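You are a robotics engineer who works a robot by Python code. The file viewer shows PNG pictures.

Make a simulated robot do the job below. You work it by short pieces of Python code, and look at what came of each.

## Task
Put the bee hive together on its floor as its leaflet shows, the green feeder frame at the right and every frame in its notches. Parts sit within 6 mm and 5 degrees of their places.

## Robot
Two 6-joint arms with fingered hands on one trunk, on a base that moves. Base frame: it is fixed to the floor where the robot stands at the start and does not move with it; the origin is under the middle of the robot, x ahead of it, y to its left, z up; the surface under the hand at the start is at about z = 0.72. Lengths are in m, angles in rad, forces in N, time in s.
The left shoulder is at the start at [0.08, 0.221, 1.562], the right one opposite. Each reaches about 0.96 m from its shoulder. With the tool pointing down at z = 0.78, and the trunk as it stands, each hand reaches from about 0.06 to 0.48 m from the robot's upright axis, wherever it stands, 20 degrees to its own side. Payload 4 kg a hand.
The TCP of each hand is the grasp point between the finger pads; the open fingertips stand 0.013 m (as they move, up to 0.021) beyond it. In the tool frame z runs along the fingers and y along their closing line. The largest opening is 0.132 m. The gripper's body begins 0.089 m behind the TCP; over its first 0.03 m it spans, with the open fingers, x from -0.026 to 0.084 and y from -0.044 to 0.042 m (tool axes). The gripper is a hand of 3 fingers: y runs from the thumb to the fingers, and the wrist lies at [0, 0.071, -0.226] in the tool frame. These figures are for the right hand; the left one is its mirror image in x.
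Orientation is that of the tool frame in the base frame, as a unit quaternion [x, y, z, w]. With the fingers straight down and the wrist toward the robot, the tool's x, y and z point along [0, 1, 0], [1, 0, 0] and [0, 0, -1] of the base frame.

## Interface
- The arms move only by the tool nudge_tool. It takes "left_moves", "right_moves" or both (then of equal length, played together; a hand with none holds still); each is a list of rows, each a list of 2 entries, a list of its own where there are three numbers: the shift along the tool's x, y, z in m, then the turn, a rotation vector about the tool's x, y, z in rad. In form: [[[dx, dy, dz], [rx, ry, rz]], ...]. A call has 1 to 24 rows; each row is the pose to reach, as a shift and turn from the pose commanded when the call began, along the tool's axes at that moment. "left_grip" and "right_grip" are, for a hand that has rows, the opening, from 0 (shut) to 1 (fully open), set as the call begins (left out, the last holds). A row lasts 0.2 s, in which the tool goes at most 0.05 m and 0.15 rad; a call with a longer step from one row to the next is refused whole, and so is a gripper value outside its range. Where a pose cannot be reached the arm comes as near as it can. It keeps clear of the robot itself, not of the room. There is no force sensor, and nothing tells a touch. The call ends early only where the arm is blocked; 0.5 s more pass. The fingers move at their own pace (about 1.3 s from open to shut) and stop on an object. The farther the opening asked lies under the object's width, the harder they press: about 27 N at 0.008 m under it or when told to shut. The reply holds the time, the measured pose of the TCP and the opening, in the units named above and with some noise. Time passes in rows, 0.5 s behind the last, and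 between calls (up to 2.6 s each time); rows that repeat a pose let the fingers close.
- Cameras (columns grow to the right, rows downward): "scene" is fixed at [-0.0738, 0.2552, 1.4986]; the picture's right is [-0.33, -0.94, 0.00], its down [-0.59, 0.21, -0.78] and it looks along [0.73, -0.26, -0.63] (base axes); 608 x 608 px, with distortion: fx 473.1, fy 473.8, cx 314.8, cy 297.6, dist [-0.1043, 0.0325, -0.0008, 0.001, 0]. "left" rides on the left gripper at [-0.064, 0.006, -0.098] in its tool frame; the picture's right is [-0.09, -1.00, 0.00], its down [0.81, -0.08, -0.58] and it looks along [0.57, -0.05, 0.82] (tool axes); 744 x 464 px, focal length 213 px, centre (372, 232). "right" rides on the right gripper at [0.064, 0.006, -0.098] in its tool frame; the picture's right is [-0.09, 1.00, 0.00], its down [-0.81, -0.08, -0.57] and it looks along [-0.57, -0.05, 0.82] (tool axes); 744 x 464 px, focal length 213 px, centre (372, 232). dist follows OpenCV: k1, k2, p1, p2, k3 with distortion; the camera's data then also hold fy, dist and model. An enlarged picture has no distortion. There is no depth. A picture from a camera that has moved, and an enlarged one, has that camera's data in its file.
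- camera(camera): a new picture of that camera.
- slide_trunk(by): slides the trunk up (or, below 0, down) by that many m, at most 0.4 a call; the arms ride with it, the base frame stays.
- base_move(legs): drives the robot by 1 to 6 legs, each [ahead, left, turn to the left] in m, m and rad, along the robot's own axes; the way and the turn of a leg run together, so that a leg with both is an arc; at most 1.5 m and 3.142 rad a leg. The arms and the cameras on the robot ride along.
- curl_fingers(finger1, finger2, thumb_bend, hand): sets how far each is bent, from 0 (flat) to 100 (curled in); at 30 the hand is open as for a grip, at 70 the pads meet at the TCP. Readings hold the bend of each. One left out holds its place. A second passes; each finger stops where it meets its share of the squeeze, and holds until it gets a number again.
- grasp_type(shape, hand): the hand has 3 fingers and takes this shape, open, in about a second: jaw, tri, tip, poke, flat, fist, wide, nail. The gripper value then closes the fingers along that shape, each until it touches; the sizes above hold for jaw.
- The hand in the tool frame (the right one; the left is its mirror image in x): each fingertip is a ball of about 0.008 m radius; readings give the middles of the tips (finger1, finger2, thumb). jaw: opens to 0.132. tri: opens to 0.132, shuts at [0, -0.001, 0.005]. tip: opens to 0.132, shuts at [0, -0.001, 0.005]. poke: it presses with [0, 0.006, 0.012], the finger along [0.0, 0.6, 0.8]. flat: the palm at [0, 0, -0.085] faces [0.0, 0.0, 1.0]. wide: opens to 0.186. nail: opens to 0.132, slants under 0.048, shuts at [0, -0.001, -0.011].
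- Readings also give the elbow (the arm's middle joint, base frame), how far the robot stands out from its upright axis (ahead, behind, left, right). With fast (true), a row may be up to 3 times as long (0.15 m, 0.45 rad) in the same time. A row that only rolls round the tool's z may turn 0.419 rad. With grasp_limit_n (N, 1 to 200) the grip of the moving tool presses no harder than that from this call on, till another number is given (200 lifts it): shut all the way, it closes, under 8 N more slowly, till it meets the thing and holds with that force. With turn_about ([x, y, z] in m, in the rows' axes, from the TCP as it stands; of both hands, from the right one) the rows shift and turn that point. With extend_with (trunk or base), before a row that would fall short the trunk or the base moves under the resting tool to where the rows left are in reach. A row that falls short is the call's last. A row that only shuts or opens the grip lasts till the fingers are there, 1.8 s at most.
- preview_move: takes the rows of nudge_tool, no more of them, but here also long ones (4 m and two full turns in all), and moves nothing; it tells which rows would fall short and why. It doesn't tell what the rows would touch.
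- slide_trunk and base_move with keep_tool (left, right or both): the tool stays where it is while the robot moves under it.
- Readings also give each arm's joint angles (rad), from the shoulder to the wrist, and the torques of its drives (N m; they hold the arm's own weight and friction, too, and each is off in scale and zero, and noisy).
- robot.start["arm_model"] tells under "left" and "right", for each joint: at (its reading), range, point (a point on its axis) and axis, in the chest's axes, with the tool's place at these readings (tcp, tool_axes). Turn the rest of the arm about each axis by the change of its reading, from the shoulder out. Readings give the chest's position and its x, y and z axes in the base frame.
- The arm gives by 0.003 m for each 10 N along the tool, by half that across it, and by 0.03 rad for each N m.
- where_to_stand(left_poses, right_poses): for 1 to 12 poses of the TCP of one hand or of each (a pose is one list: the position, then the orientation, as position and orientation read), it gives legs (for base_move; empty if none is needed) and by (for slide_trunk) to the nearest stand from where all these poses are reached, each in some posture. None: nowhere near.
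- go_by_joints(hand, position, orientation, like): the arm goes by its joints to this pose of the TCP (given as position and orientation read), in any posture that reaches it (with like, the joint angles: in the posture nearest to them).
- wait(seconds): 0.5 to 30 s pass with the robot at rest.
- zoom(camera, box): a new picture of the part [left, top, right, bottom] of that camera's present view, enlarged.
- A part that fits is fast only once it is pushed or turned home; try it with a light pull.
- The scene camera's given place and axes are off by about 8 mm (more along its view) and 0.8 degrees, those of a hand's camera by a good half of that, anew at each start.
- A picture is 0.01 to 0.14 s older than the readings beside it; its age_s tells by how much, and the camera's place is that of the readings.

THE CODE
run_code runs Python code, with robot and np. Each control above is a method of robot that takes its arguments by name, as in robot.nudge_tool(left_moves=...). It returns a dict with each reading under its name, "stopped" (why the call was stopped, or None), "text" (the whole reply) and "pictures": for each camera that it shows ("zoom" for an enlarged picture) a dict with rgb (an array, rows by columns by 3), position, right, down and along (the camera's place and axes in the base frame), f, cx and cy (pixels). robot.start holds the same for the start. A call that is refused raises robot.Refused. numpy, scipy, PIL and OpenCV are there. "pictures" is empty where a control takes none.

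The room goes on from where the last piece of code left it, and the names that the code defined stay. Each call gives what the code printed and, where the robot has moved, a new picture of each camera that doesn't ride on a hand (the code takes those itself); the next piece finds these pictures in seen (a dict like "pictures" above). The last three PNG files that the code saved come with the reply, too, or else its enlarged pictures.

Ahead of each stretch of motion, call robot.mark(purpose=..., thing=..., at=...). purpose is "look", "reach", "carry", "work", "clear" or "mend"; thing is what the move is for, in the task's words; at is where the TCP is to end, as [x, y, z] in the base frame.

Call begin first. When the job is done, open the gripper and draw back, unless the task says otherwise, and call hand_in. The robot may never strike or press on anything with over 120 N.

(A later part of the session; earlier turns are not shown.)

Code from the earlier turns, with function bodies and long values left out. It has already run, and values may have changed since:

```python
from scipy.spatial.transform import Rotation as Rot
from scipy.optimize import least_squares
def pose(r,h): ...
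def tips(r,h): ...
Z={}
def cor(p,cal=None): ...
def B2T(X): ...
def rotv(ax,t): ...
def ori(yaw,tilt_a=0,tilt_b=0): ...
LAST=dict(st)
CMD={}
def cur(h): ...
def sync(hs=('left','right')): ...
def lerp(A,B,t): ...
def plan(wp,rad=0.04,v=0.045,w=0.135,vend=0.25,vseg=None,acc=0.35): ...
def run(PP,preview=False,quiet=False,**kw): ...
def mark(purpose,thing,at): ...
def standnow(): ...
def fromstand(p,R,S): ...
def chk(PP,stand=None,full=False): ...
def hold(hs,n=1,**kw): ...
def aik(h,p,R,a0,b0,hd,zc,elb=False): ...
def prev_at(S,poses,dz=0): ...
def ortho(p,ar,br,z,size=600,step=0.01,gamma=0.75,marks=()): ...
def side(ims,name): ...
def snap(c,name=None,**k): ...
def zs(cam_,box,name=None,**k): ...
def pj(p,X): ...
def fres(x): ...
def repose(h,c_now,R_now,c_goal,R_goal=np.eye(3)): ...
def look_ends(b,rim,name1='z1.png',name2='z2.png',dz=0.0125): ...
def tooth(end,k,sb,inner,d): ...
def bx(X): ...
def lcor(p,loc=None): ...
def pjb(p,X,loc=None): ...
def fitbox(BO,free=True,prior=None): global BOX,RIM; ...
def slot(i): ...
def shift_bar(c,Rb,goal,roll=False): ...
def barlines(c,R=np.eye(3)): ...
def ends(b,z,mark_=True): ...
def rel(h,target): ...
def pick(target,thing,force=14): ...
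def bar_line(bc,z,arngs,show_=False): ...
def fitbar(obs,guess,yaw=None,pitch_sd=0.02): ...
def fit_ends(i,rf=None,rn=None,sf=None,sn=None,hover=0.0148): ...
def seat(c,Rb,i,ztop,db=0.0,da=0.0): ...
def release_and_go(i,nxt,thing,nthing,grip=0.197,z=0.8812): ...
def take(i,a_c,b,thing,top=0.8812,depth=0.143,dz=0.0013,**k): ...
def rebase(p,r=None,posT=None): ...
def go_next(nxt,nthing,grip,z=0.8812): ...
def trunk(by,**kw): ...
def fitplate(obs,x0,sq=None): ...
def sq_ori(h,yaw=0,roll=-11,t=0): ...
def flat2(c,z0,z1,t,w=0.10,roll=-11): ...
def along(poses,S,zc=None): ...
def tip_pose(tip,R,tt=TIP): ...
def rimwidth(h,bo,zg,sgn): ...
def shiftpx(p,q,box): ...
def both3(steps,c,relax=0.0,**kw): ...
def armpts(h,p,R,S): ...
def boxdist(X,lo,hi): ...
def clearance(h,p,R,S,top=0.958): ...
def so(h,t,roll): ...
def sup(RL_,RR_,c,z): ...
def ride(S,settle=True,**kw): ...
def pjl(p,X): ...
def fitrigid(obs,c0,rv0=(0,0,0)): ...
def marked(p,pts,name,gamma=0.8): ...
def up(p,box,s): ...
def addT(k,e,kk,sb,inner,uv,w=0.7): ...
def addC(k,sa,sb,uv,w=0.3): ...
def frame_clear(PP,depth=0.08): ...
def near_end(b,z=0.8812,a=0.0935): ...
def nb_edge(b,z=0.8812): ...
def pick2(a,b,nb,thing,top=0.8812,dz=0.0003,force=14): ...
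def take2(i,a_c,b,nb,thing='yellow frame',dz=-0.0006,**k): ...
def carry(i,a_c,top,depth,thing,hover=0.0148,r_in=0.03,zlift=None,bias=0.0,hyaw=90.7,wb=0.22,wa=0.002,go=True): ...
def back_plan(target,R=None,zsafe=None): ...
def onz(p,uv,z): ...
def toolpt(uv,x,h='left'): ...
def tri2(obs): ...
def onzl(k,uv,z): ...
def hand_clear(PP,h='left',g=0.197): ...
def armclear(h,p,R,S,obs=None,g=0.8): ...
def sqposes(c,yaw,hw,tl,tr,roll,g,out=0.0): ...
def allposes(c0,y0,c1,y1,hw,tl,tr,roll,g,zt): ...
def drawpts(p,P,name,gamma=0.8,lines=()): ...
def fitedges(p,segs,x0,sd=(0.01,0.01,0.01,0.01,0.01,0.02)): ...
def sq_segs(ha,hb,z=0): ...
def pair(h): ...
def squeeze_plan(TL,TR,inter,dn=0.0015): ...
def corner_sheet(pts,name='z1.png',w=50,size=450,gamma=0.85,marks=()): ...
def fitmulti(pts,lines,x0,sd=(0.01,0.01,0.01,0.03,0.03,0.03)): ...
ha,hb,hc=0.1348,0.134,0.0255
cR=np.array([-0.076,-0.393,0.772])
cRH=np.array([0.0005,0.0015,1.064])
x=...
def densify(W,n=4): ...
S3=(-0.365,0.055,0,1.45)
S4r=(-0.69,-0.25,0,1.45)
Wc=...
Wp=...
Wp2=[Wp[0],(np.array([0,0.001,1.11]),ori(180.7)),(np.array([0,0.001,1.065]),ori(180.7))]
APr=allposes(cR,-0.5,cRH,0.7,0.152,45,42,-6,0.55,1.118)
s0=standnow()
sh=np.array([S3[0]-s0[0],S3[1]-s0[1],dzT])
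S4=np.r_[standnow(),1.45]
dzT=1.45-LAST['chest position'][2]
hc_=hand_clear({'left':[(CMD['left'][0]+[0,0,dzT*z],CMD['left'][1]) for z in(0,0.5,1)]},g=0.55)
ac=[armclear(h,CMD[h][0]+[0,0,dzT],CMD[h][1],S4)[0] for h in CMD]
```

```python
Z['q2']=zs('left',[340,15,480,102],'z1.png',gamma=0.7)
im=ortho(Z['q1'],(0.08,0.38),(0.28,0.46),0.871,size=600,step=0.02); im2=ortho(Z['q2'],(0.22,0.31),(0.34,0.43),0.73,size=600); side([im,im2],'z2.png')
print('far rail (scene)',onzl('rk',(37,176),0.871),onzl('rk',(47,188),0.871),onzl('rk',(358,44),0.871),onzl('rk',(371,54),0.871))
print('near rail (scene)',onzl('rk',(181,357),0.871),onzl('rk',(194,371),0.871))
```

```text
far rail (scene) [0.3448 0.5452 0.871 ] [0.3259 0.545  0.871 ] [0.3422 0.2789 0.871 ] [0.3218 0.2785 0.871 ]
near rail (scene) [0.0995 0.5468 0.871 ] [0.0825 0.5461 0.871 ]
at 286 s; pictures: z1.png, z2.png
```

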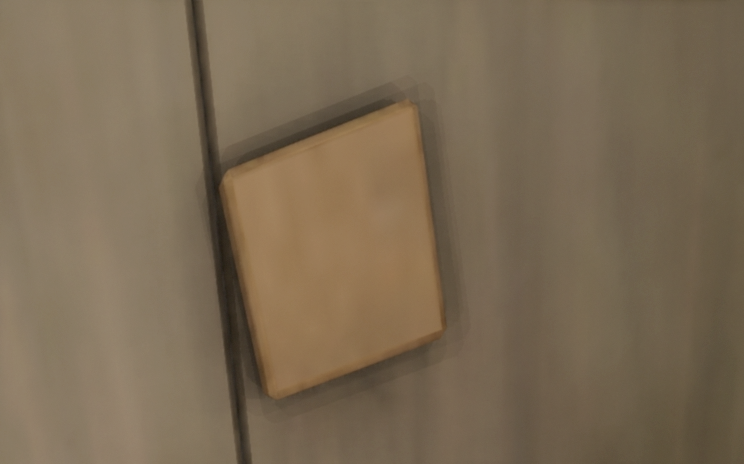

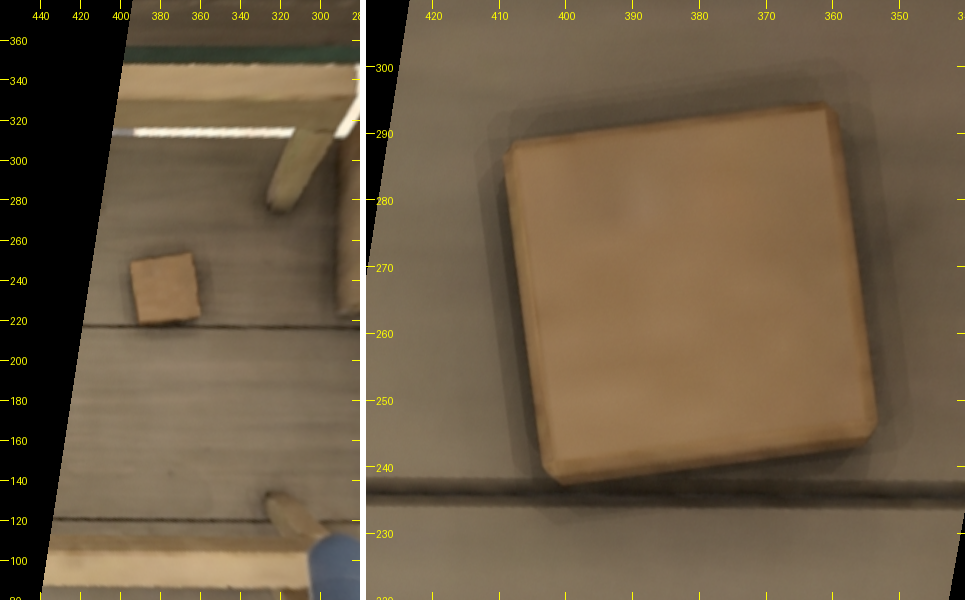

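```python
S4=np.r_[standnow(),LAST['chest position'][2]]
RAIL={'far':((0.323,0.28,0.843),(0.347,0.55,0.872)),'near':((0.03,0.28,0.843),(0.105,0.55,0.872))}
def rail_clear(PPl,g):
    ko=0.0645+min(g-0.197,0.5)*0.02
    loc=np.array([[-x_,y,z] for x_ in(-0.026,0.03,0.084) for y in(-0.046,0.046) for z in(-0.089,-0.105,-0.12,-0.14)]+[[0,s*y,z] for s in(-1,1) for y,z in((ko,-0.045),(ko-0.002,-0.058),(0.06,-0.075),(0.016+0.067*g,0.005))])
    return {k:round(float(min(boxdist(p+loc@R.T,*v).min() for p,R in PPl)),3) for k,v in RAIL.items()}
Rc=ori(185.5)
W=[(np.array([0.213,0.372,0.90]),ori(178)),(np.array([0.225,0.377,0.785]),Rc),(np.array([0.261,0.3805,0.752]),Rc)]
PP=plan({'left':W},rad=[0.05,0.02],v=0.04,vseg=[0.04,0.035,0.018],acc=0.3)
print(rail_clear(densify(PP['left'],3),0.6),hand_clear(PP,g=0.6),min(armclear('left',p,R,S4) for p,R in PP['left']),min(armclear('left',p,R,S4,RAIL) for p,R in PP['left'])); chk(PP)
txt=run({'left':PP['left']+[(np.array([0.262,0.381,0.731]),Rc)]},preview=True)['text']
if 'every row' in txt and min(rail_clear(densify(PP['left'],3),0.6).values())>0.012:
    run(PP,left_grip=0.6); print(B2T(tips(LAST,'left')).round(4).tolist())
    Z['q3']=snap('left','l.png'); Z['q3s']=zs('scene',[110,220,250,360],'z1.png',gamma=0.8)
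```

```text
{'far': 0.013, 'near': 0.043} {'ledge': 0.063, 'leaf1': 0.046, 'leaf2': 0.039, 'leaf3': 0.068} (0.079, 0) (0.019, 15)
left min margin 0.21 at row 11 of 11; max pitch 1.36; min elbow z 1.08
12 rows; every row is in reach
left fingertips at the last pose, as now bent (base frame): [[0.779, 0.283, 0.725], [0.79, 0.262, 0.725], [0.863, 0.314, 0.726]]
11 rows
left [0.2604 0.3791 0.7517] yaw -174.6 w 0.0792 err [-0.0006 -0.0014 -0.0003] [-0.001  0.004 -0.003] q [ 0.204  0.34   0.956  0.122 -0.609  2.955]
right [ 0.0132 -0.4318  1.099 ] yaw -158.1 w 0.0726 err [ 0.0004  0.0003 -0.0004] [ 0.     0.    -0.002] q [ 1.134  0.005  2.299  1.112 -1.738  2.143]
base [-0.3606  0.0518] -0.29 chest z 1.4494 t 288.5
[[0.212, 0.3868, 0.7479], [0.2134, 0.3621, 0.7466], [0.3098, 0.3842, 0.7481]]
at 288 s; pictures: scene, l.png, z1.png
```

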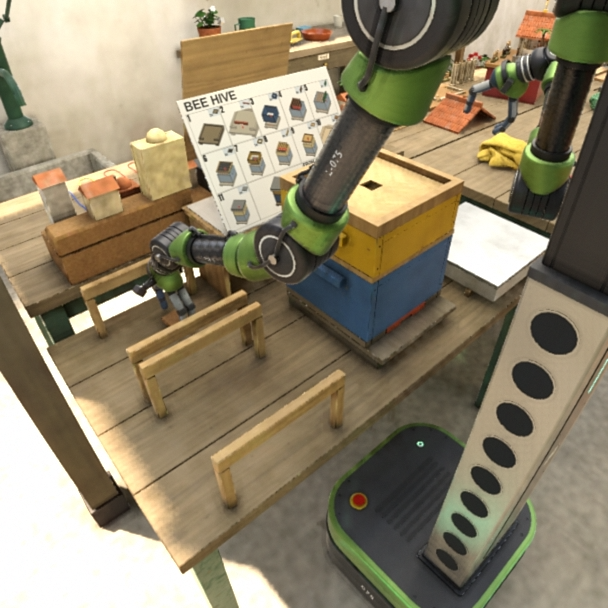

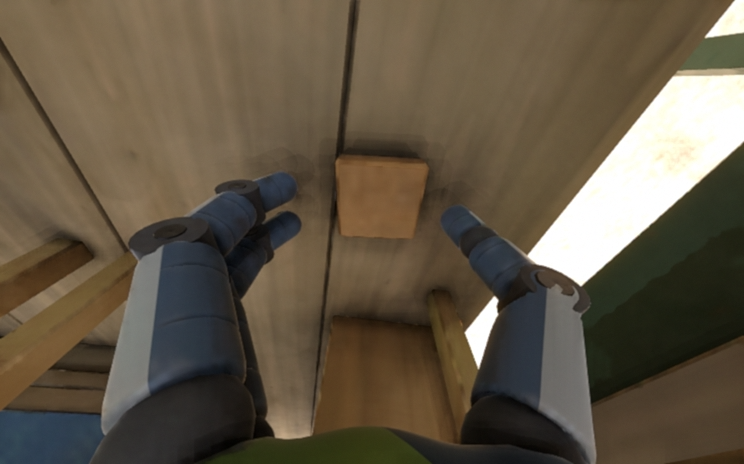

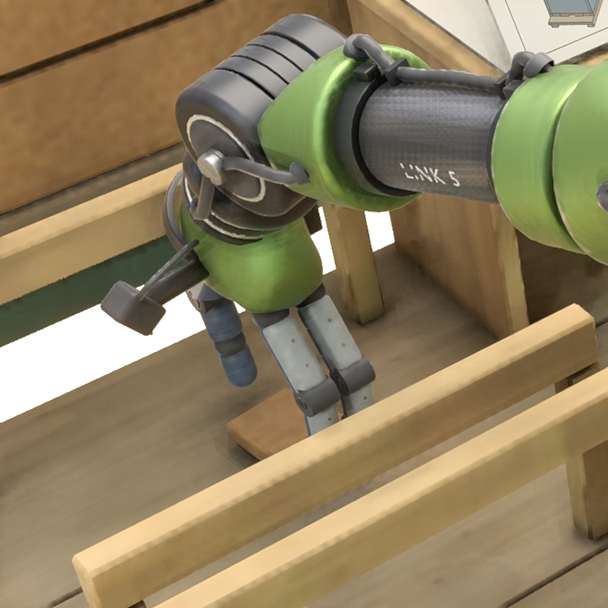

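```python
Z['q4']=zs('left',[300,140,470,246],'z1.png',gamma=0.7)
side([ortho(Z['q4'],(0.23,0.30),(0.345,0.42),z,size=500) for z in(0.72,0.7305)],'z2.png')
```

```text
at 288 s; pictures: z1.png, z2.png
```

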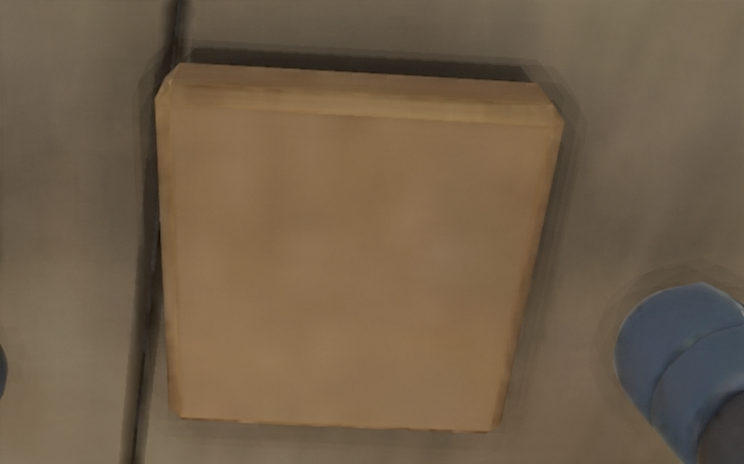

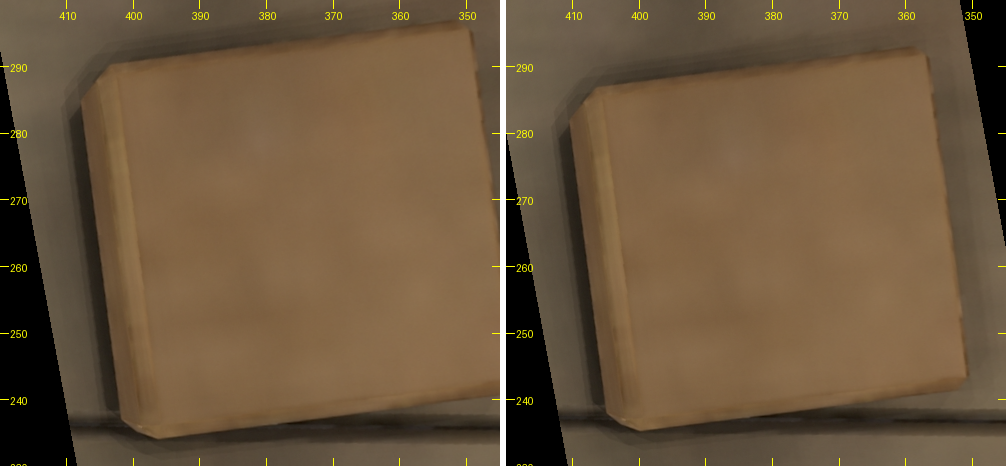

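```python
R=CMD['left'][1]; t=rel('left',(0.2628,0.3802,0.7325))
run(plan({'left':[(t,R)]},v=0.009),quiet=True); print(cur('left')[0],B2T(tips(LAST,'left')).round(4).tolist())
hold(['left'],left_grip=0,grasp_limit_n=8,quiet=True); print(cur('left')[0],B2T(tips(LAST,'left')).round(4).tolist(),LAST['left_width'])
Z['q5']=zs('left',[250,130,500,286],'z1.png',gamma=0.7); Z['q5s']=zs('scene',[135,270,215,350],'z2.png',gamma=0.8)
```

```text
[0.2623 0.381  0.7337] [[0.2138, 0.3885, 0.7293], [0.2154, 0.3638, 0.7286], [0.3117, 0.3861, 0.7301]]
[0.2627 0.3811 0.7338] [[0.2198, 0.3885, 0.7291], [0.2217, 0.3649, 0.7293], [0.3034, 0.3849, 0.7293]] 0.0659
at 290 s; pictures: scene, z1.png, z2.png
```

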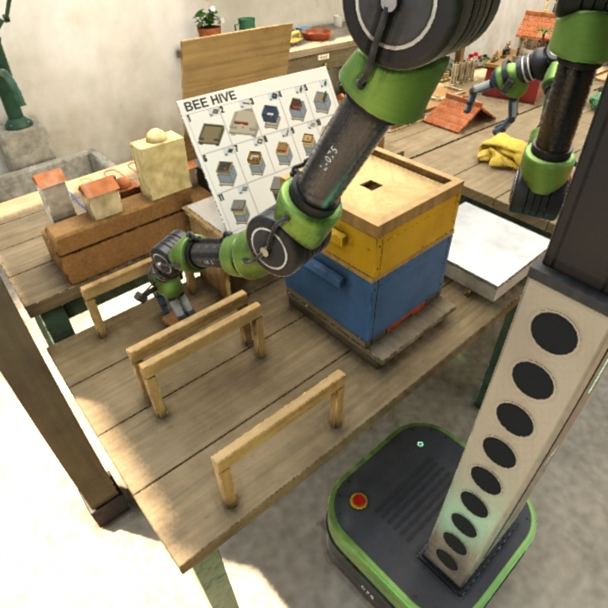

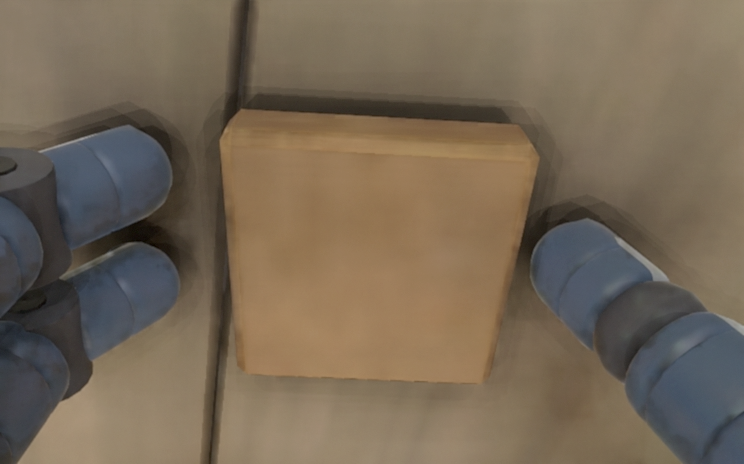

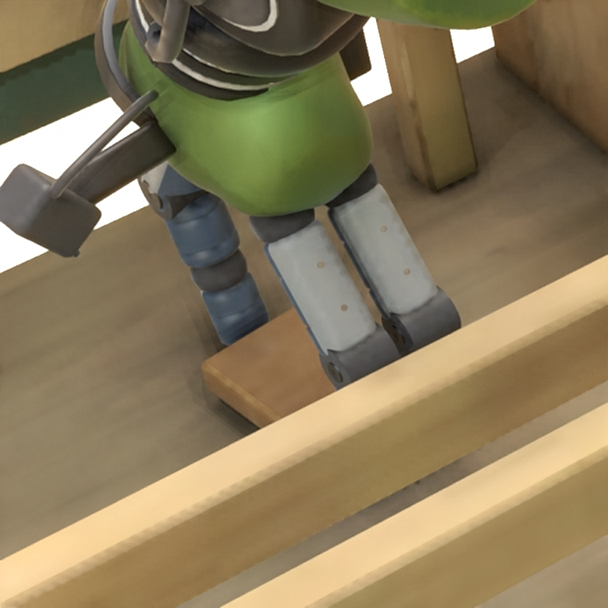

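```python
Z['q6']=zs('left',[250,130,500,286],'z1.png',gamma=0.7); print(LAST['text'][:600]); print(CMD['left'][0])
```

```text
time: 0.0
left_position: [0.6331, 0.2505, 0.9857]
left_orientation: [0.707, 0.707, 0.0, -0.001]
left_width: 0.1319
left_shape: jaw
left_bend: [30.0, 30.0, 30.0]
left_fingertips: [[-0.0121, 0.0738, 0.0049], [0.012, 0.0737, 0.0053], [0.0, -0.0756, 0.0038]]
left_joint angles: [0.049, 0.812, 0.0, 0.517, -0.035, -2.025, -0.052]
left_joint torques: [-0.36, 23.11, -0.41, 8.18, -0.01, -0.41, -0.08]
left_elbow: [0.3785, 0.2362, 1.3328]
right_position: [0.5893, -0.3399, 0.9512]
right_orientation: [0.706, 0.708, -0.001, 0.0]
right_width: 0.132
right_shape: jaw
right_bend: [30.0, 30.0, 30.0]
right_fingert
[0.2634 0.3816 0.7328]
at 290 s; pictures: z1.png
```

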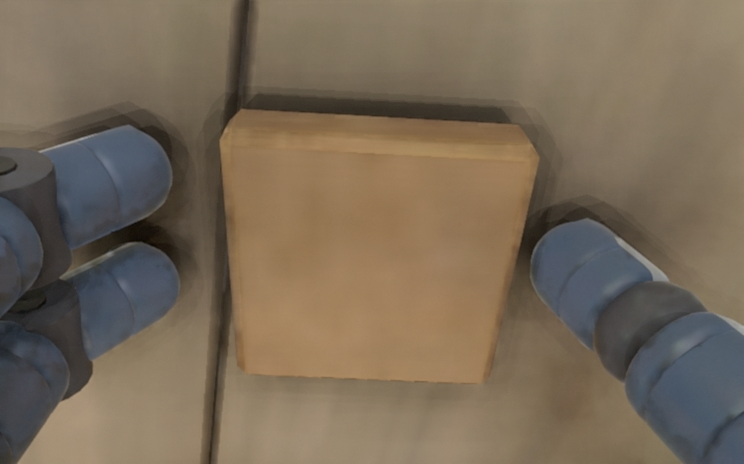

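```python
p,R=CMD['left']
run({'left':[(p+[0.0008,0,0.0012],R)]*4},left_grip=0,grasp_limit_n=16,quiet=True); print(cur('left')[0],B2T(tips(LAST,'left')).round(4).tolist(),LAST['left_width'])
Z['q5']=zs('left',[250,130,500,286],'z1.png',gamma=0.7)
```

```text
[0.2637 0.3816 0.7344] [[0.2303, 0.39, 0.7291], [0.2329, 0.3665, 0.7297], [0.2942, 0.385, 0.7307]] 0.0467
at 292 s; pictures: scene, z1.png
```

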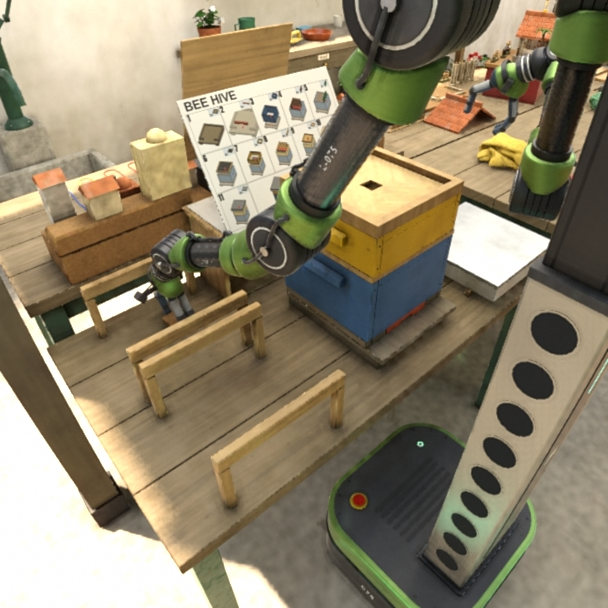

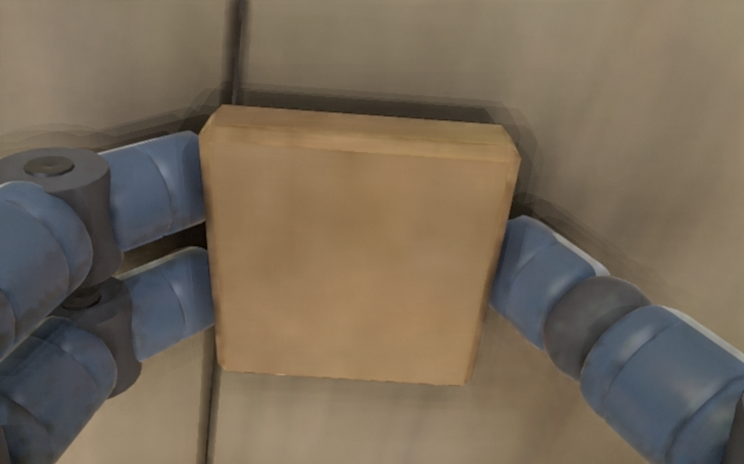

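```python
top=(np.array([0.185,0.35,1.125]),ori(160,5)); s0=standnow()
for S in[(-0.69,-0.32,0,1.45),(-0.67,-0.32,0,1.45),(-0.69,-0.34,0,1.45),(-0.66,-0.34,0,1.45)]:
    sh=np.array([S[0]-s0[0],S[1]-s0[1],0])
    Wp2=[(top[0]+sh,top[1]),(np.array([0,0.001,1.11]),ori(178)),(np.array([0,0.001,1.065]),ori(180.7))]
    cl=[(armclear('left',top[0]+f*sh,top[1],(s0[0]+f*sh[0],s0[1]+f*sh[1],0,1.45)),armclear('right',CMD['right'][0]+f*sh,CMD['right'][1],(s0[0]+f*sh[0],s0[1]+f*sh[1],0,1.45))[0]) for f in np.linspace(0,1,11)]
    print(S,[round(float(aik('left',p,R,*[np.array([v]) for v in S])[0][0]),2) for p,R in Wp2],[armclear('left',p,R,S) for p,R in Wp2],min(cl),min(c[1] for c in cl))
    print('  ',prev_at(S,{'left':[fromstand(np.array([0.225,0.377,0.79])+sh,ori(182),(s0[0],s0[1],s0[2]))]*0+[(np.array([0.21,0.37,0.92])+sh,ori(172))]+Wp2})[:200])
    for tl_,tr_ in((45,42),(42,32)):
        APr=allposes(cR,-0.5,cRH,0.7,0.152,tl_,tr_,-6,0.55,1.118)
        print('  roof',tl_,tr_,[[round(float(aik(h,p,R,*[np.array([v]) for v in S])[0][0]),2) for h,p,R in x_] for x_ in APr],[armclear('left',x_[0][1],x_[0][2],S)[0] for x_ in APr])
```

```text
(-0.69, -0.32, 0, 1.45) [0.21, 0.45, 0.56] [(0.093, 15), (0.073, 14), (0.028, 14)] ((0.036, 0), 0.203) 0.058
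   every row is in reach
  roof 45 42 [[0.36, 0.37], [0.35, 0.38], [0.51, 0.55], [0.41, 0.32], [0.31, 0.58], [0.16, 0.63], [0.23, 0.54], [0.15, 0.67]] [0.039, 0.044, 0.049, 0.097, 0.069, 0.078, 0.024, 0.074]
  roof 42 32 [[0.37, 0.37], [0.36, 0.38], [0.53, 0.49], [0.43, 0.18], [0.27, 0.45], [0.14, 0.53], [0.2, 0.46], [0.13, 0.58]] [0.031, 0.037, 0.044, 0.099, 0.071, 0.081, 0.027, 0.077]
(-0.67, -0.32, 0, 1.45) [0.21, 0.41, 0.52] [(0.093, 15), (0.073, 14), (0.028, 14)] ((0.031, 0), 0.199) 0.058
   every row is in reach
  roof 45 42 [[0.42, 0.43], [0.41, 0.44], [0.46, 0.49], [0.35, 0.3], [0.29, 0.52], [0.14, 0.7], [0.2, 0.62], [0.12, 0.75]] [0.039, 0.044, 0.049, 0.097, 0.069, 0.078, 0.024, 0.074]
  roof 42 32 [[0.43, 0.43], [0.42, 0.44], [0.48, 0.48], [0.37, 0.16], [0.25, 0.44], [0.11, 0.61], [0.17, 0.54], [0.1, 0.66]] [0.031, 0.037, 0.044, 0.099, 0.071, 0.081, 0.027, 0.077]
(-0.69, -0.34, 0, 1.45) [0.21, 0.45, 0.56] [(0.093, 15), (0.073, 14), (0.028, 14)] ((0.033, 0), 0.207) 0.058
   every row is in reach
  roof 45 42 [[0.37, 0.38], [0.36, 0.39], [0.5, 0.54], [0.4, 0.34], [0.28, 0.61], [0.15, 0.57], [0.21, 0.48], [0.14, 0.62]] [0.039, 0.044, 0.049, 0.097, 0.069, 0.078, 0.024, 0.074]
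  roof 42 32 [[0.38, 0.38], [0.37, 0.38], [0.53, 0.53], [0.41, 0.2], [0.25, 0.48], [0.12, 0.48], [0.19, 0.4], [0.12, 0.52]] [0.031, 0.037, 0.044, 0.099, 0.071, 0.081, 0.027, 0.077]
(-0.66, -0.34, 0, 1.45) [0.21, 0.4, 0.51] [(0.092, 14), (0.073, 14), (0.028, 14)] ((0.026, 0), 0.2) 0.058
   every row is in reach
  roof 45 42 [[0.45, 0.47], [0.45, 0.48], [0.43, 0.45], [0.31, 0.3], [0.25, 0.51], [0.11, 0.68], [0.16, 0.59], [0.1, 0.74]] [0.039, 0.044, 0.049, 0.097, 0.069, 0.078, 0.024, 0.074]
  roof 42 32 [[0.46, 0.47], [0.46, 0.48], [0.45, 0.51], [0.32, 0.18], [0.22, 0.45], [0.08, 0.59], [0.14, 0.52], [0.07, 0.64]] [0.031, 0.037, 0.044, 0.099, 0.071, 0.081, 0.027, 0.077]
at 292 s; pictures: scene
```

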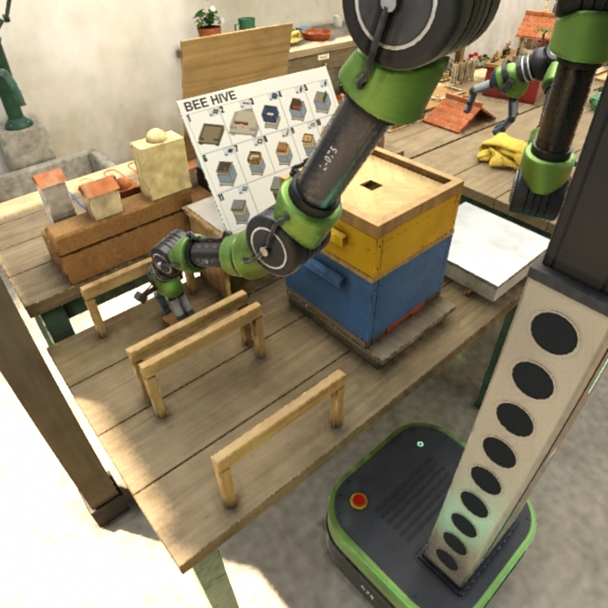

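```python
p,R=CMD['left']
PP=plan({'left':[(p+[-0.003,0,0.014],R),(np.array([0.228,0.378,0.778]),ori(184))]},rad=0.01,v=0.02,vseg=[0.01,0.02],acc=0.3)
print(rail_clear(densify(PP['left'],3),0.38))
mark('carry','brown cover',(0.0005,0.0015,1.067)); run(PP)
Z['q7']=zs('left',[250,130,500,286],'z1.png',gamma=0.7)
```

```text
{'far': 0.012, 'near': 0.057}
6 rows
left [0.2261 0.3781 0.7779] yaw -175.9 w 0.0464 err [-0.0019  0.0001 -0.0001] [0.007 0.    0.002] q [ 0.218  0.201  1.23   0.136 -0.74   2.927]
right [ 0.0129 -0.4318  1.099 ] yaw -158.0 w 0.0726 err [ 0.0002  0.0002 -0.0004] [0. 0. 0.] q [ 1.133  0.005  2.297  1.11  -1.738  2.143]
base [-0.3606  0.0518] -0.29 chest z 1.4504 t 293.6
at 294 s; pictures: scene, z1.png
```

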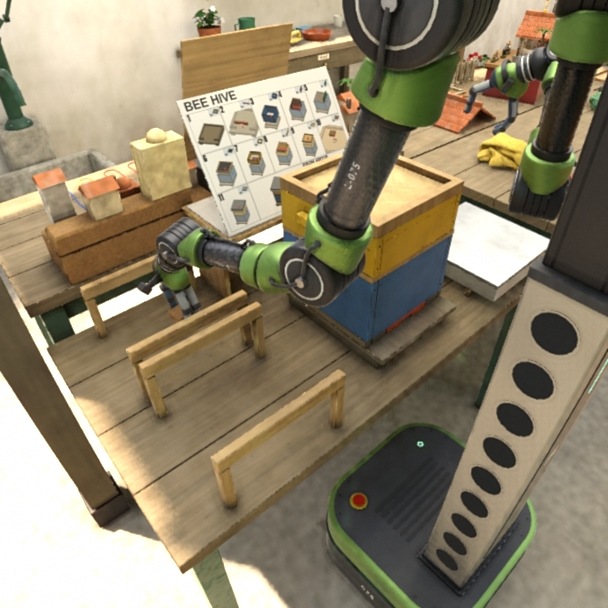

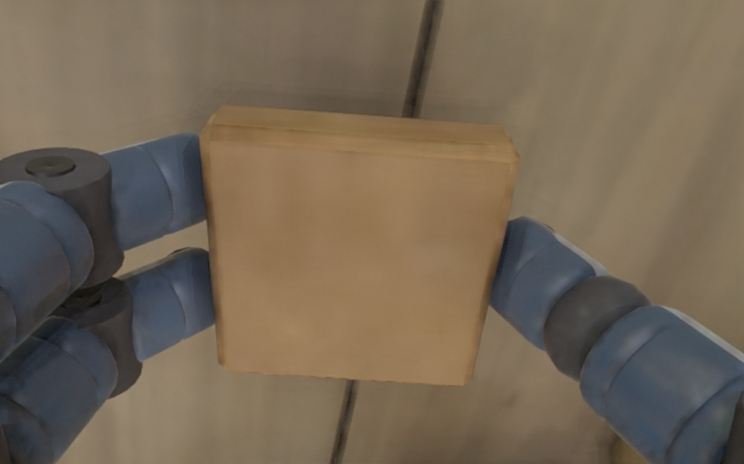

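```python
S4=np.r_[standnow(),LAST['chest position'][2]]
PP=plan({'left':[(np.array([0.208,0.372,0.92]),ori(174)),top]},rad=0.06,v=0.046,acc=0.3)
print(rail_clear(densify(PP['left'],3),0.38),hand_clear(PP,g=0.38),min(armclear('left',p,R,S4) for p,R in PP['left'])); chk(PP)
if 'every row' in run(PP,preview=True)['text']:
    run(PP)
    if LAST['left_width']>0.044:
        ride((-0.68,-0.33,0.0),settle=False); sync()
        Z['q8']=snap('left','l.png')
```

```text
{'far': 0.03, 'near': 0.047} {'ledge': 0.095, 'leaf1': 0.091, 'leaf2': 0.08, 'leaf3': 0.076} (0.08, 0)
left min margin 0.21 at row 10 of 10; max pitch 1.76; min elbow z 1.08
10 rows; every row is in reach
left fingertips at the last pose, as now bent (base frame): [[0.731, 0.246, 1.117], [0.732, 0.222, 1.116], [0.794, 0.236, 1.124]]
10 rows
left [0.1826 0.3488 1.1237] yaw 159.9 w 0.0464 err [-0.0024 -0.0012 -0.0013] [ 0.001  0.    -0.   ] q [ 0.257  0.29   2.173  0.401 -1.752  2.744]
right [ 0.013  -0.4318  1.099 ] yaw -158.0 w 0.0726 err [ 0.0003  0.0002 -0.0004] [0. 0. 0.] q [ 1.133  0.005  2.297  1.11  -1.738  2.143]
base [-0.3607  0.0518] -0.29 chest z 1.4504 t 296.0
left [-0.1359 -0.0454  1.1244] yaw 159.3 w 0.0457 err [-0.0014 -0.0016 -0.0006] [-0.001  0.001  0.   ] q [ 0.257  0.29   2.173  0.401 -1.754  2.745]
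right [-0.3155 -0.8234  1.0982] yaw -158.6 w 0.0726 err [-0.0006  0.0006 -0.0012] [ 0.001 -0.001 -0.   ] q [ 1.133  0.005  2.299  1.11  -1.738  2.143]
base [-0.6808 -0.3322] -0.8 chest z 1.45 t 299.4
at 299 s; pictures: scene, l.png
```

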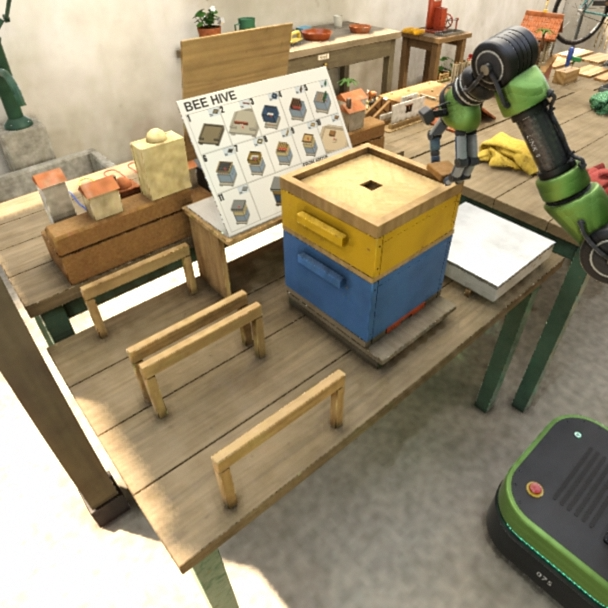

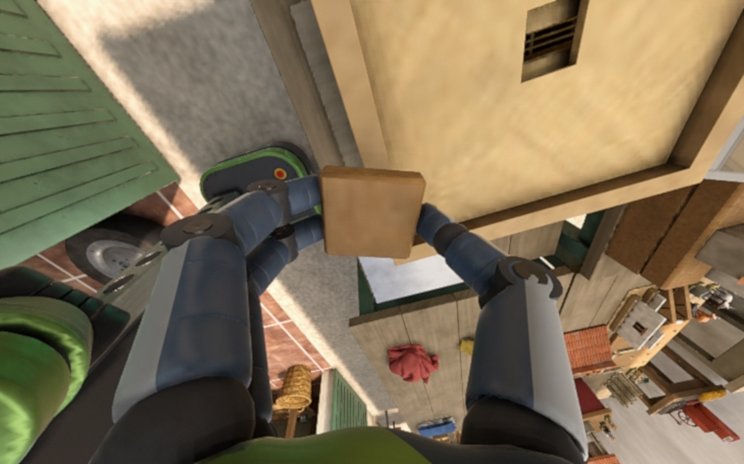

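```python
for z in(1.0525,1.054): 
    H4=np.array([onzl('hole',uv,z) for uv in((174,304),(311,241),(464,309),(326,374))]); print(z,H4.mean(0),np.linalg.norm(H4-np.roll(H4,1,0),axis=1).round(4),np.degrees(np.arctan2(*(H4[0]-H4[3]+H4[1]-H4[2])[1::-1])).round(2))
print('hole, left cam',[onzl('q8',uv,1.0535).tolist() for uv in((521,82),(576,64),(528,10))])
Z['q9']=zs('left',[250,130,500,286],'z1.png',gamma=0.7)
print('panel thickness',onzl('hole',(311,241),1.0535),[onzl('hole',(311,272),z).tolist() for z in(1.0466,1.048)])
```

```text
1.0525 [ 0.0073 -0.0072  1.0525] [0.0357 0.0361 0.036  0.0361] 0.8
1.054 [ 0.0053 -0.0049  1.054 ] [0.0356 0.036  0.0359 0.0359] 0.88
hole, left cam [[-0.0159, -0.0139, 1.0535], [0.02, -0.0136, 1.0535], [-0.0163, 0.022, 1.0535]]
panel thickness [ 0.0242 -0.0234  1.0535] [[0.0251, -0.0251, 1.0466], [0.0232, -0.0229, 1.048]]
at 299 s; pictures: z1.png
```

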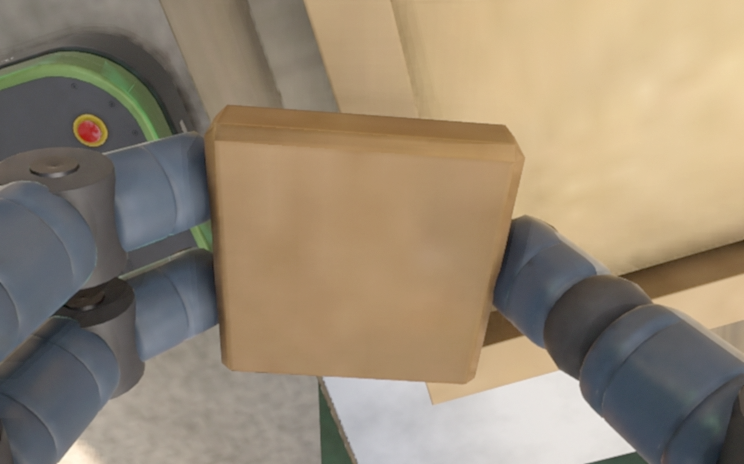

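```python
def intool(k,uv,zt):
    q=cor(Z[k]); p,R=pose(LAST,'left'); d=np.array(q['along'])+np.array(q['right'])*(uv[0]-q['cx'])/q['f']+np.array(q['down'])*(uv[1]-q['cy'])/q['f']
    o=R.T@(np.array(q['position'])-p); d=R.T@d; return o+d*(zt-o[2])/d[2]
for zt in(0.002,0.004):
    C4=np.array([intool('q9',uv,zt) for uv in((205,124),(527,143),(479,384),(222,371))]); print(zt,C4.round(4).tolist(),C4.mean(0).round(4),np.linalg.norm(C4-np.roll(C4,1,0),axis=1).round(4),'yaw',np.degrees(np.arctan2((C4[0]-C4[1]+C4[3]-C4[2])[0],(C4[0]-C4[1]+C4[3]-C4[2])[1])).round(2))
print(LAST['left_fingertips'])
Z['ic']=zs('scene',[345,135,395,185],'z1.png')
S4=np.r_[standnow(),LAST['chest position'][2]]
tg=(np.array([0.001,0.002,1.104]),ori(180.0))
PP=plan({'left':[(np.array([-0.01,0.0,1.12]),ori(178)),tg]},rad=0.02,v=0.035,acc=0.3)
if 'every row' in run({'left':PP['left']+[(np.array([0.001,0.002,1.066]),ori(181))]},preview=True)['text']:
    run(PP); Z['q10']=snap('left','l.png'); Z['q11']=zs('left',[250,100,500,256],'z2.png',gamma=0.8)
```

```text
0.002 [[-0.0243, 0.028, 0.002], [-0.0258, -0.0236, 0.002], [0.0268, -0.0261, 0.002], [0.0278, 0.0274, 0.002]] [0.0011 0.0014 0.002 ] [0.0521 0.0516 0.0526 0.0535] yaw 1.33
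0.004 [[-0.0236, 0.0284, 0.004], [-0.025, -0.0242, 0.004], [0.0285, -0.0268, 0.004], [0.0296, 0.0278, 0.004]] [0.0024 0.0013 0.004 ] [0.0532 0.0526 0.0536 0.0546] yaw 1.33
[[-0.0118, 0.0299, 0.0051], [0.0121, 0.0314, 0.0051], [-0.0001, -0.0302, 0.0041]]
8 rows; every row is in reach
left fingertips at the last pose, as now bent (base frame): [[0.693, -0.156, 1.061], [0.702, -0.178, 1.061], [0.754, -0.143, 1.062]]
7 rows
left [0.0004 0.0007 1.1038] yaw 179.7 w 0.0457 err [-0.0006 -0.0013 -0.0002] [ 0.002  0.004 -0.005] q [ 0.225  0.593  1.609  0.138 -1.517  2.965]
right [-0.3143 -0.8238  1.0984] yaw -158.5 w 0.0726 err [ 0.0012 -0.0004  0.0002] [-0.003 -0.     0.001] q [ 1.134  0.005  2.299  1.112 -1.738  2.143]
base [-0.6808 -0.3322] -0.8 chest z 1.4489 t 301.3
at 301 s; pictures: scene, z1.png, l.png, z2.png
```

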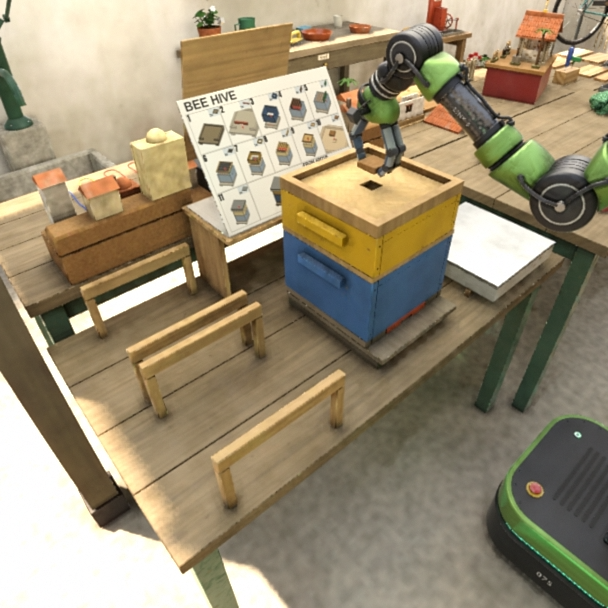

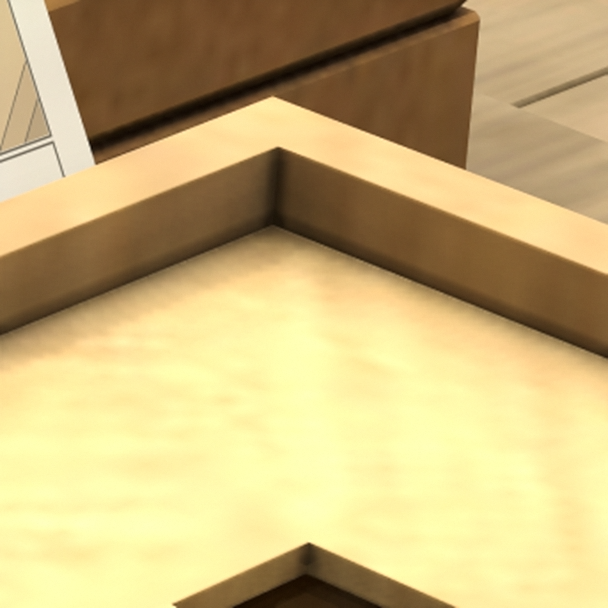

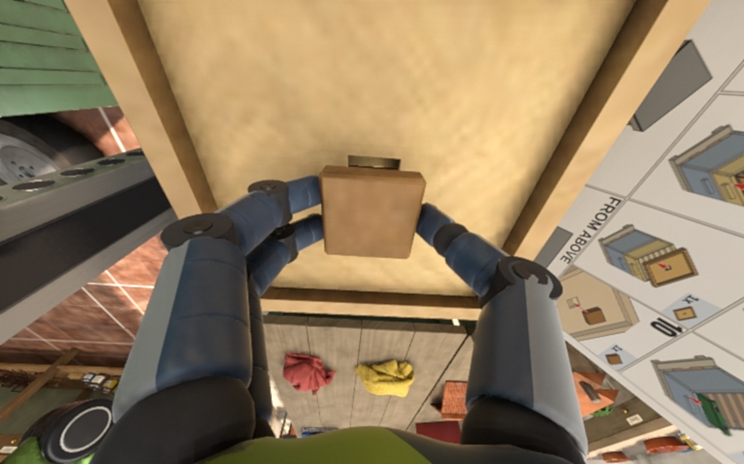

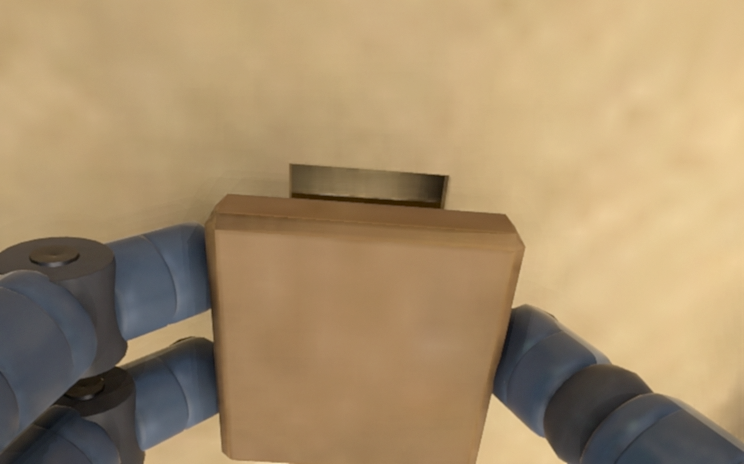

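```python
Z['q12']=zs('scene',[345,140,405,200],'z1.png',gamma=1.0)
for z in(1.053,1.055,1.057):
    A_,B_=onzl('q11',(289,163),z),onzl('q11',(449,175),z); print(z,A_,B_,'size',np.linalg.norm(A_-B_).round(4),'centre',((A_+B_)/2-[0,0.018,0]).round(4),'yaw',np.degrees(np.arctan2(B_[1]-A_[1],B_[0]-A_[0])).round(2))
pm=cur('left')[0]
for dz in(0.0,0.002):
    C4=np.array([onzl('q11',uv,pm[2]-dz) for uv in((205,214),(527,233),(479,474),(222,461))]); print('cover',C4.mean(0).round(4),np.linalg.norm(C4-np.roll(C4,1,0),axis=1).round(4),np.degrees(np.arctan2(*(C4[1]-C4[0]+C4[2]-C4[3])[1::-1])).round(2))
print('hole by two cameras',tri2([('hole',(174,304)),('q11',(449,175))]),tri2([('hole',(326,374)),('q11',(289,163))]))
t_=onzl('ic',(279,147),1.0725); print('inner corner',t_,[onzl('ic',(274,225),z).tolist() for z in(1.053,1.055,1.057)],'outer',onzl('ic',(273,96),1.0725))
```

```text
1.053 [-0.0188  0.0201  1.053 ] [0.0177 0.0205 1.053 ] size 0.0365 centre [-0.0006  0.0023  1.053 ] yaw 0.63
1.055 [-0.0186  0.0207  1.055 ] [0.0174 0.0211 1.055 ] size 0.036 centre [-0.0006  0.0029  1.055 ] yaw 0.64
1.057 [-0.0185  0.0213  1.057 ] [0.0171 0.0217 1.057 ] size 0.0356 centre [-0.0007  0.0035  1.057 ] yaw 0.64
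cover [-0.0011  0.0007  1.1038] [0.0511 0.0505 0.0514 0.0524] 1.17
cover [-0.001  -0.0006  1.1018] [0.0522 0.0516 0.0526 0.0535] 1.14
hole by two cameras (array([0.0162, 0.0218, 1.0592]), [0.0007, 0.0007]) (array([-0.0188,  0.0212,  1.059 ]), [0.0008, 0.0008])
inner corner [ 0.1198 -0.1161  1.0725] [[0.1253, -0.1227, 1.053], [0.1222, -0.1191, 1.055], [0.119, -0.1155, 1.057]] outer [ 0.1382 -0.1341  1.0725]
at 301 s; pictures: z1.png
```

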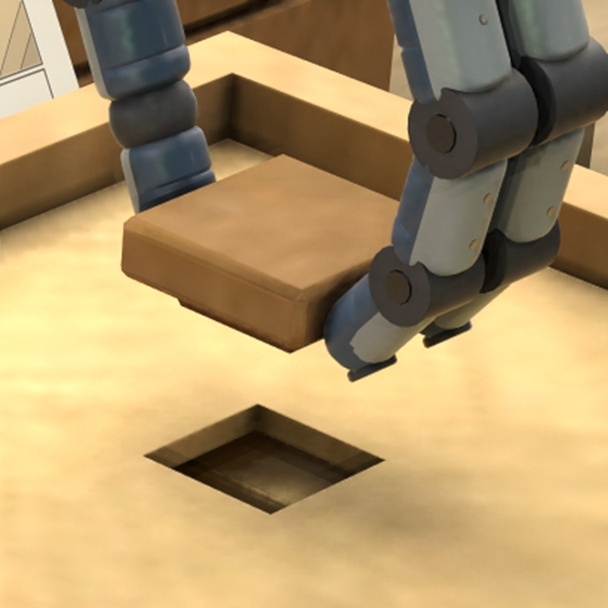

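```python
Z['q13']=zs('scene',[352,145,392,185],'z1.png',gamma=0.7)
Hs=np.array([onzl('q12',uv,1.058) for uv in((144,456),(258,404),(385,460),(271,514))]); print('hole scene',Hs.mean(0),np.degrees(np.arctan2(*(Hs[0]-Hs[3]+Hs[1]-Hs[2])[1::-1])).round(2))
print('cap corners, two cameras',tri2([('q12',(123,228)),('q11',(525,243))]),tri2([('q12',(300,296)),('q11',(206,223))]),'bottom',tri2([('q12',(121,269)),('q11',(507,214))]),tri2([('q12',(290,352)),('q11',(226,195))]))
for z in(1.102,1.104,1.106):
    a_,b_,c_=[onzl('q12',uv,z) for uv in((121,220),(303,290),(282,154))]; print(z,((b_+c_)/2).round(4),np.linalg.norm(a_-b_).round(4),np.linalg.norm(a_-c_).round(4),np.degrees(np.arctan2(*(a_-b_)[1::-1])).round(1))
```

```text
hole scene [-0.0001  0.0013  1.058 ] 0.97
cap corners, two cameras (array([0.0215, 0.0268, 1.1091]), [0.0007, 0.0007]) (array([-0.026 ,  0.0262,  1.1103]), [0.0007, 0.0007]) bottom (array([0.0199, 0.0284, 1.1014]), [0.0006, 0.0006]) (array([-0.0251,  0.0266,  1.0984]), [0.0006, 0.0006])
1.102 [ 0.0112 -0.0143  1.102 ] 0.0479 0.0494 3.8
1.104 [ 0.0083 -0.0108  1.104 ] 0.0476 0.0491 3.9
1.106 [ 0.0054 -0.0074  1.106 ] 0.0473 0.0489 3.8
at 301 s; pictures: z1.png
```

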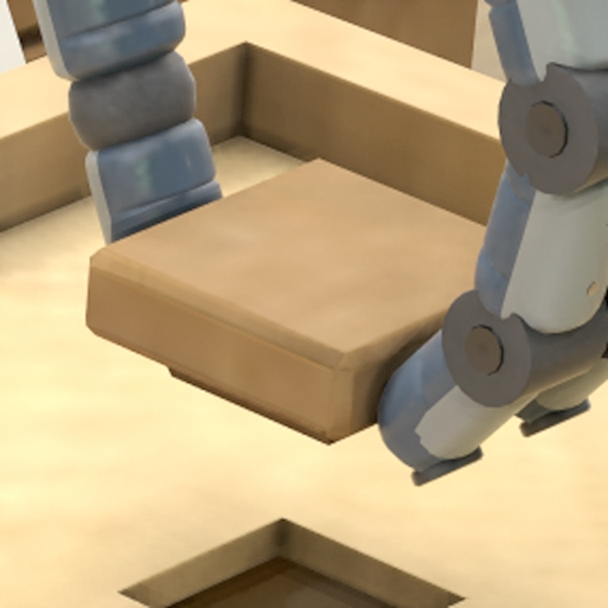

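```python
def cov_res(x):
    R=Rot.from_rotvec(x[3:6]).as_matrix(); h,t,s,l,bv=x[6:11]; r=[]
    def P(k,X,uv,w=1): 
        q=Z[k]; Xw=x[:3]+R@np.array(X); sc=np.linalg.norm(B2T(q['position'])-Xw)/q['f']*1000; r.extend((pjl(k,Xw)[0]-uv)*sc*w)
    # z=0: underside of the cap
    P('q13',(h-bv,h-bv,t),(105,251),0.6); P('q13',(-h+bv,h-bv,t),(346,352)); P('q13',(h-bv,-h+bv,t),(319,158))
    P('q13',(-h+bv,h,t-bv),(332,369)); P('q13',(-h+bv,h,bv),(329,438),0.6); P('q13',(h-bv,h,t-bv),(90,262)); P('q13',(h-bv,h,bv),(86,326)); P('q13',(s,s,-l),(171,375))
    P('q11',(-h+bv,h-bv,t),(216,230)); P('q11',(h-bv,h-bv,t),(516,249)); P('q11',(-h+bv,h,bv),(227,195)); P('q11',(h-bv,h,bv),(506,214)); P('q11',(-h+bv,-h+bv,t),(232,459))
    return np.r_[np.array(r)/0.3,(bv-0.0015)/0.0003]
s=least_squares(cov_res,[-0.002,0.003,1.099,0,0,0.02,0.0243,0.012,0.017,0.0065,0.0015],x_scale=0.001,loss='soft_l1'); XV=s.x
print('centre',XV[:3].round(4),'rpy',np.degrees(XV[3:6]).round(2),'half,thick,spigot half,len,bevel',XV[6:].round(4),(s.fun*0.3).round(1))
def hole_res(x):
    R=rotv([0,0,1],x[3]); r=[]
    for k,(sa,sb),uv in[('q12',(1,1),(144,456)),('q12',(1,-1),(258,404)),('q12',(-1,-1),(385,460)),('q12',(-1,1),(271,514)),('q11',(-1,1),(289,163)),('q11',(1,1),(449,175))]:
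        q=Z[k]; Xw=x[:3]+R@[sa*x[4],sb*x[4],0]; sc=np.linalg.norm(B2T(q['position'])-Xw)/q['f']*1000; r.extend((pjl(k,Xw)[0]-uv)*sc)
    return np.array(r)
s=least_squares(hole_res,[0,0.003,1.058,0.015,0.018],x_scale=0.001); XH=s.x; print('hole',XH[:3].round(4),np.degrees(XH[3]).round(2),XH[4].round(4),s.fun.round(1))
```

```text
centre [-0.0016  0.0041  1.0986] rpy [ 0.19 -1.98  1.74] half,thick,spigot half,len,bevel [0.0236 0.0129 0.0135 0.0058 0.0014] [-0.8 -0.3 -1.5  0.7 -2.3  0.2 -0.6  0.1 -0.8 -0.  -0.2 -0.2 -0.6  0.2  0.   0.  -0.9  0.5 -0.8  0.6 -0.1  0.5 -0.7  0.3 -0.2  0.2 -0.1]
hole [-0.0013  0.0035  1.0591] 0.17 0.0179 [-0.7 -0.1 -0.3 -0.  -0.3  0.3 -0.8  0.2 -1.1  0.5 -0.4  0.9]
at 301 s; pictures: none, as the robot has not moved
```

```python
p,R=CMD['left']; Rn=rotv([0,0,1],np.radians(-0.6))@R
run(plan({'left':[(p+[0.0003,0.0002,-0.0325],Rn)]},v=0.009)); print(B2T(tips(LAST,'left')).round(4).tolist())
Z['q14']=zs('scene',[347,160,397,210],'z1.png',gamma=0.9); Z['q15']=zs('left',[250,130,500,286],'z2.png',gamma=0.8)
print('cap corners',tri2([('q14',pjl('q14',XV[:3]+[0.0222,0.0222,0.0129-0.0325])[0]),('q15',(516,159))]))
```

```text
6 rows
left [0.0013 0.003  1.0718] yaw 179.2 w 0.0457 err [-0.      0.0008  0.0003] [ 0.004  0.001 -0.004] q [ 0.227  0.557  1.567  0.147 -1.44   2.944]
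right [-0.3141 -0.8237  1.0984] yaw -158.5 w 0.0726 err [ 0.0014 -0.0003  0.0002] [-0.003 -0.     0.001] q [ 1.134  0.005  2.299  1.112 -1.738  2.143]
base [-0.6808 -0.3322] -0.8 chest z 1.4489 t 302.9
[[-0.0285, 0.0153, 1.0668], [-0.0303, -0.0086, 1.0667], [0.0315, 0.0027, 1.0677]]
cap corners (array([0.0203, 0.0285, 1.0797]), [0.0013, 0.0013])
at 303 s; pictures: scene, z1.png, z2.png
```

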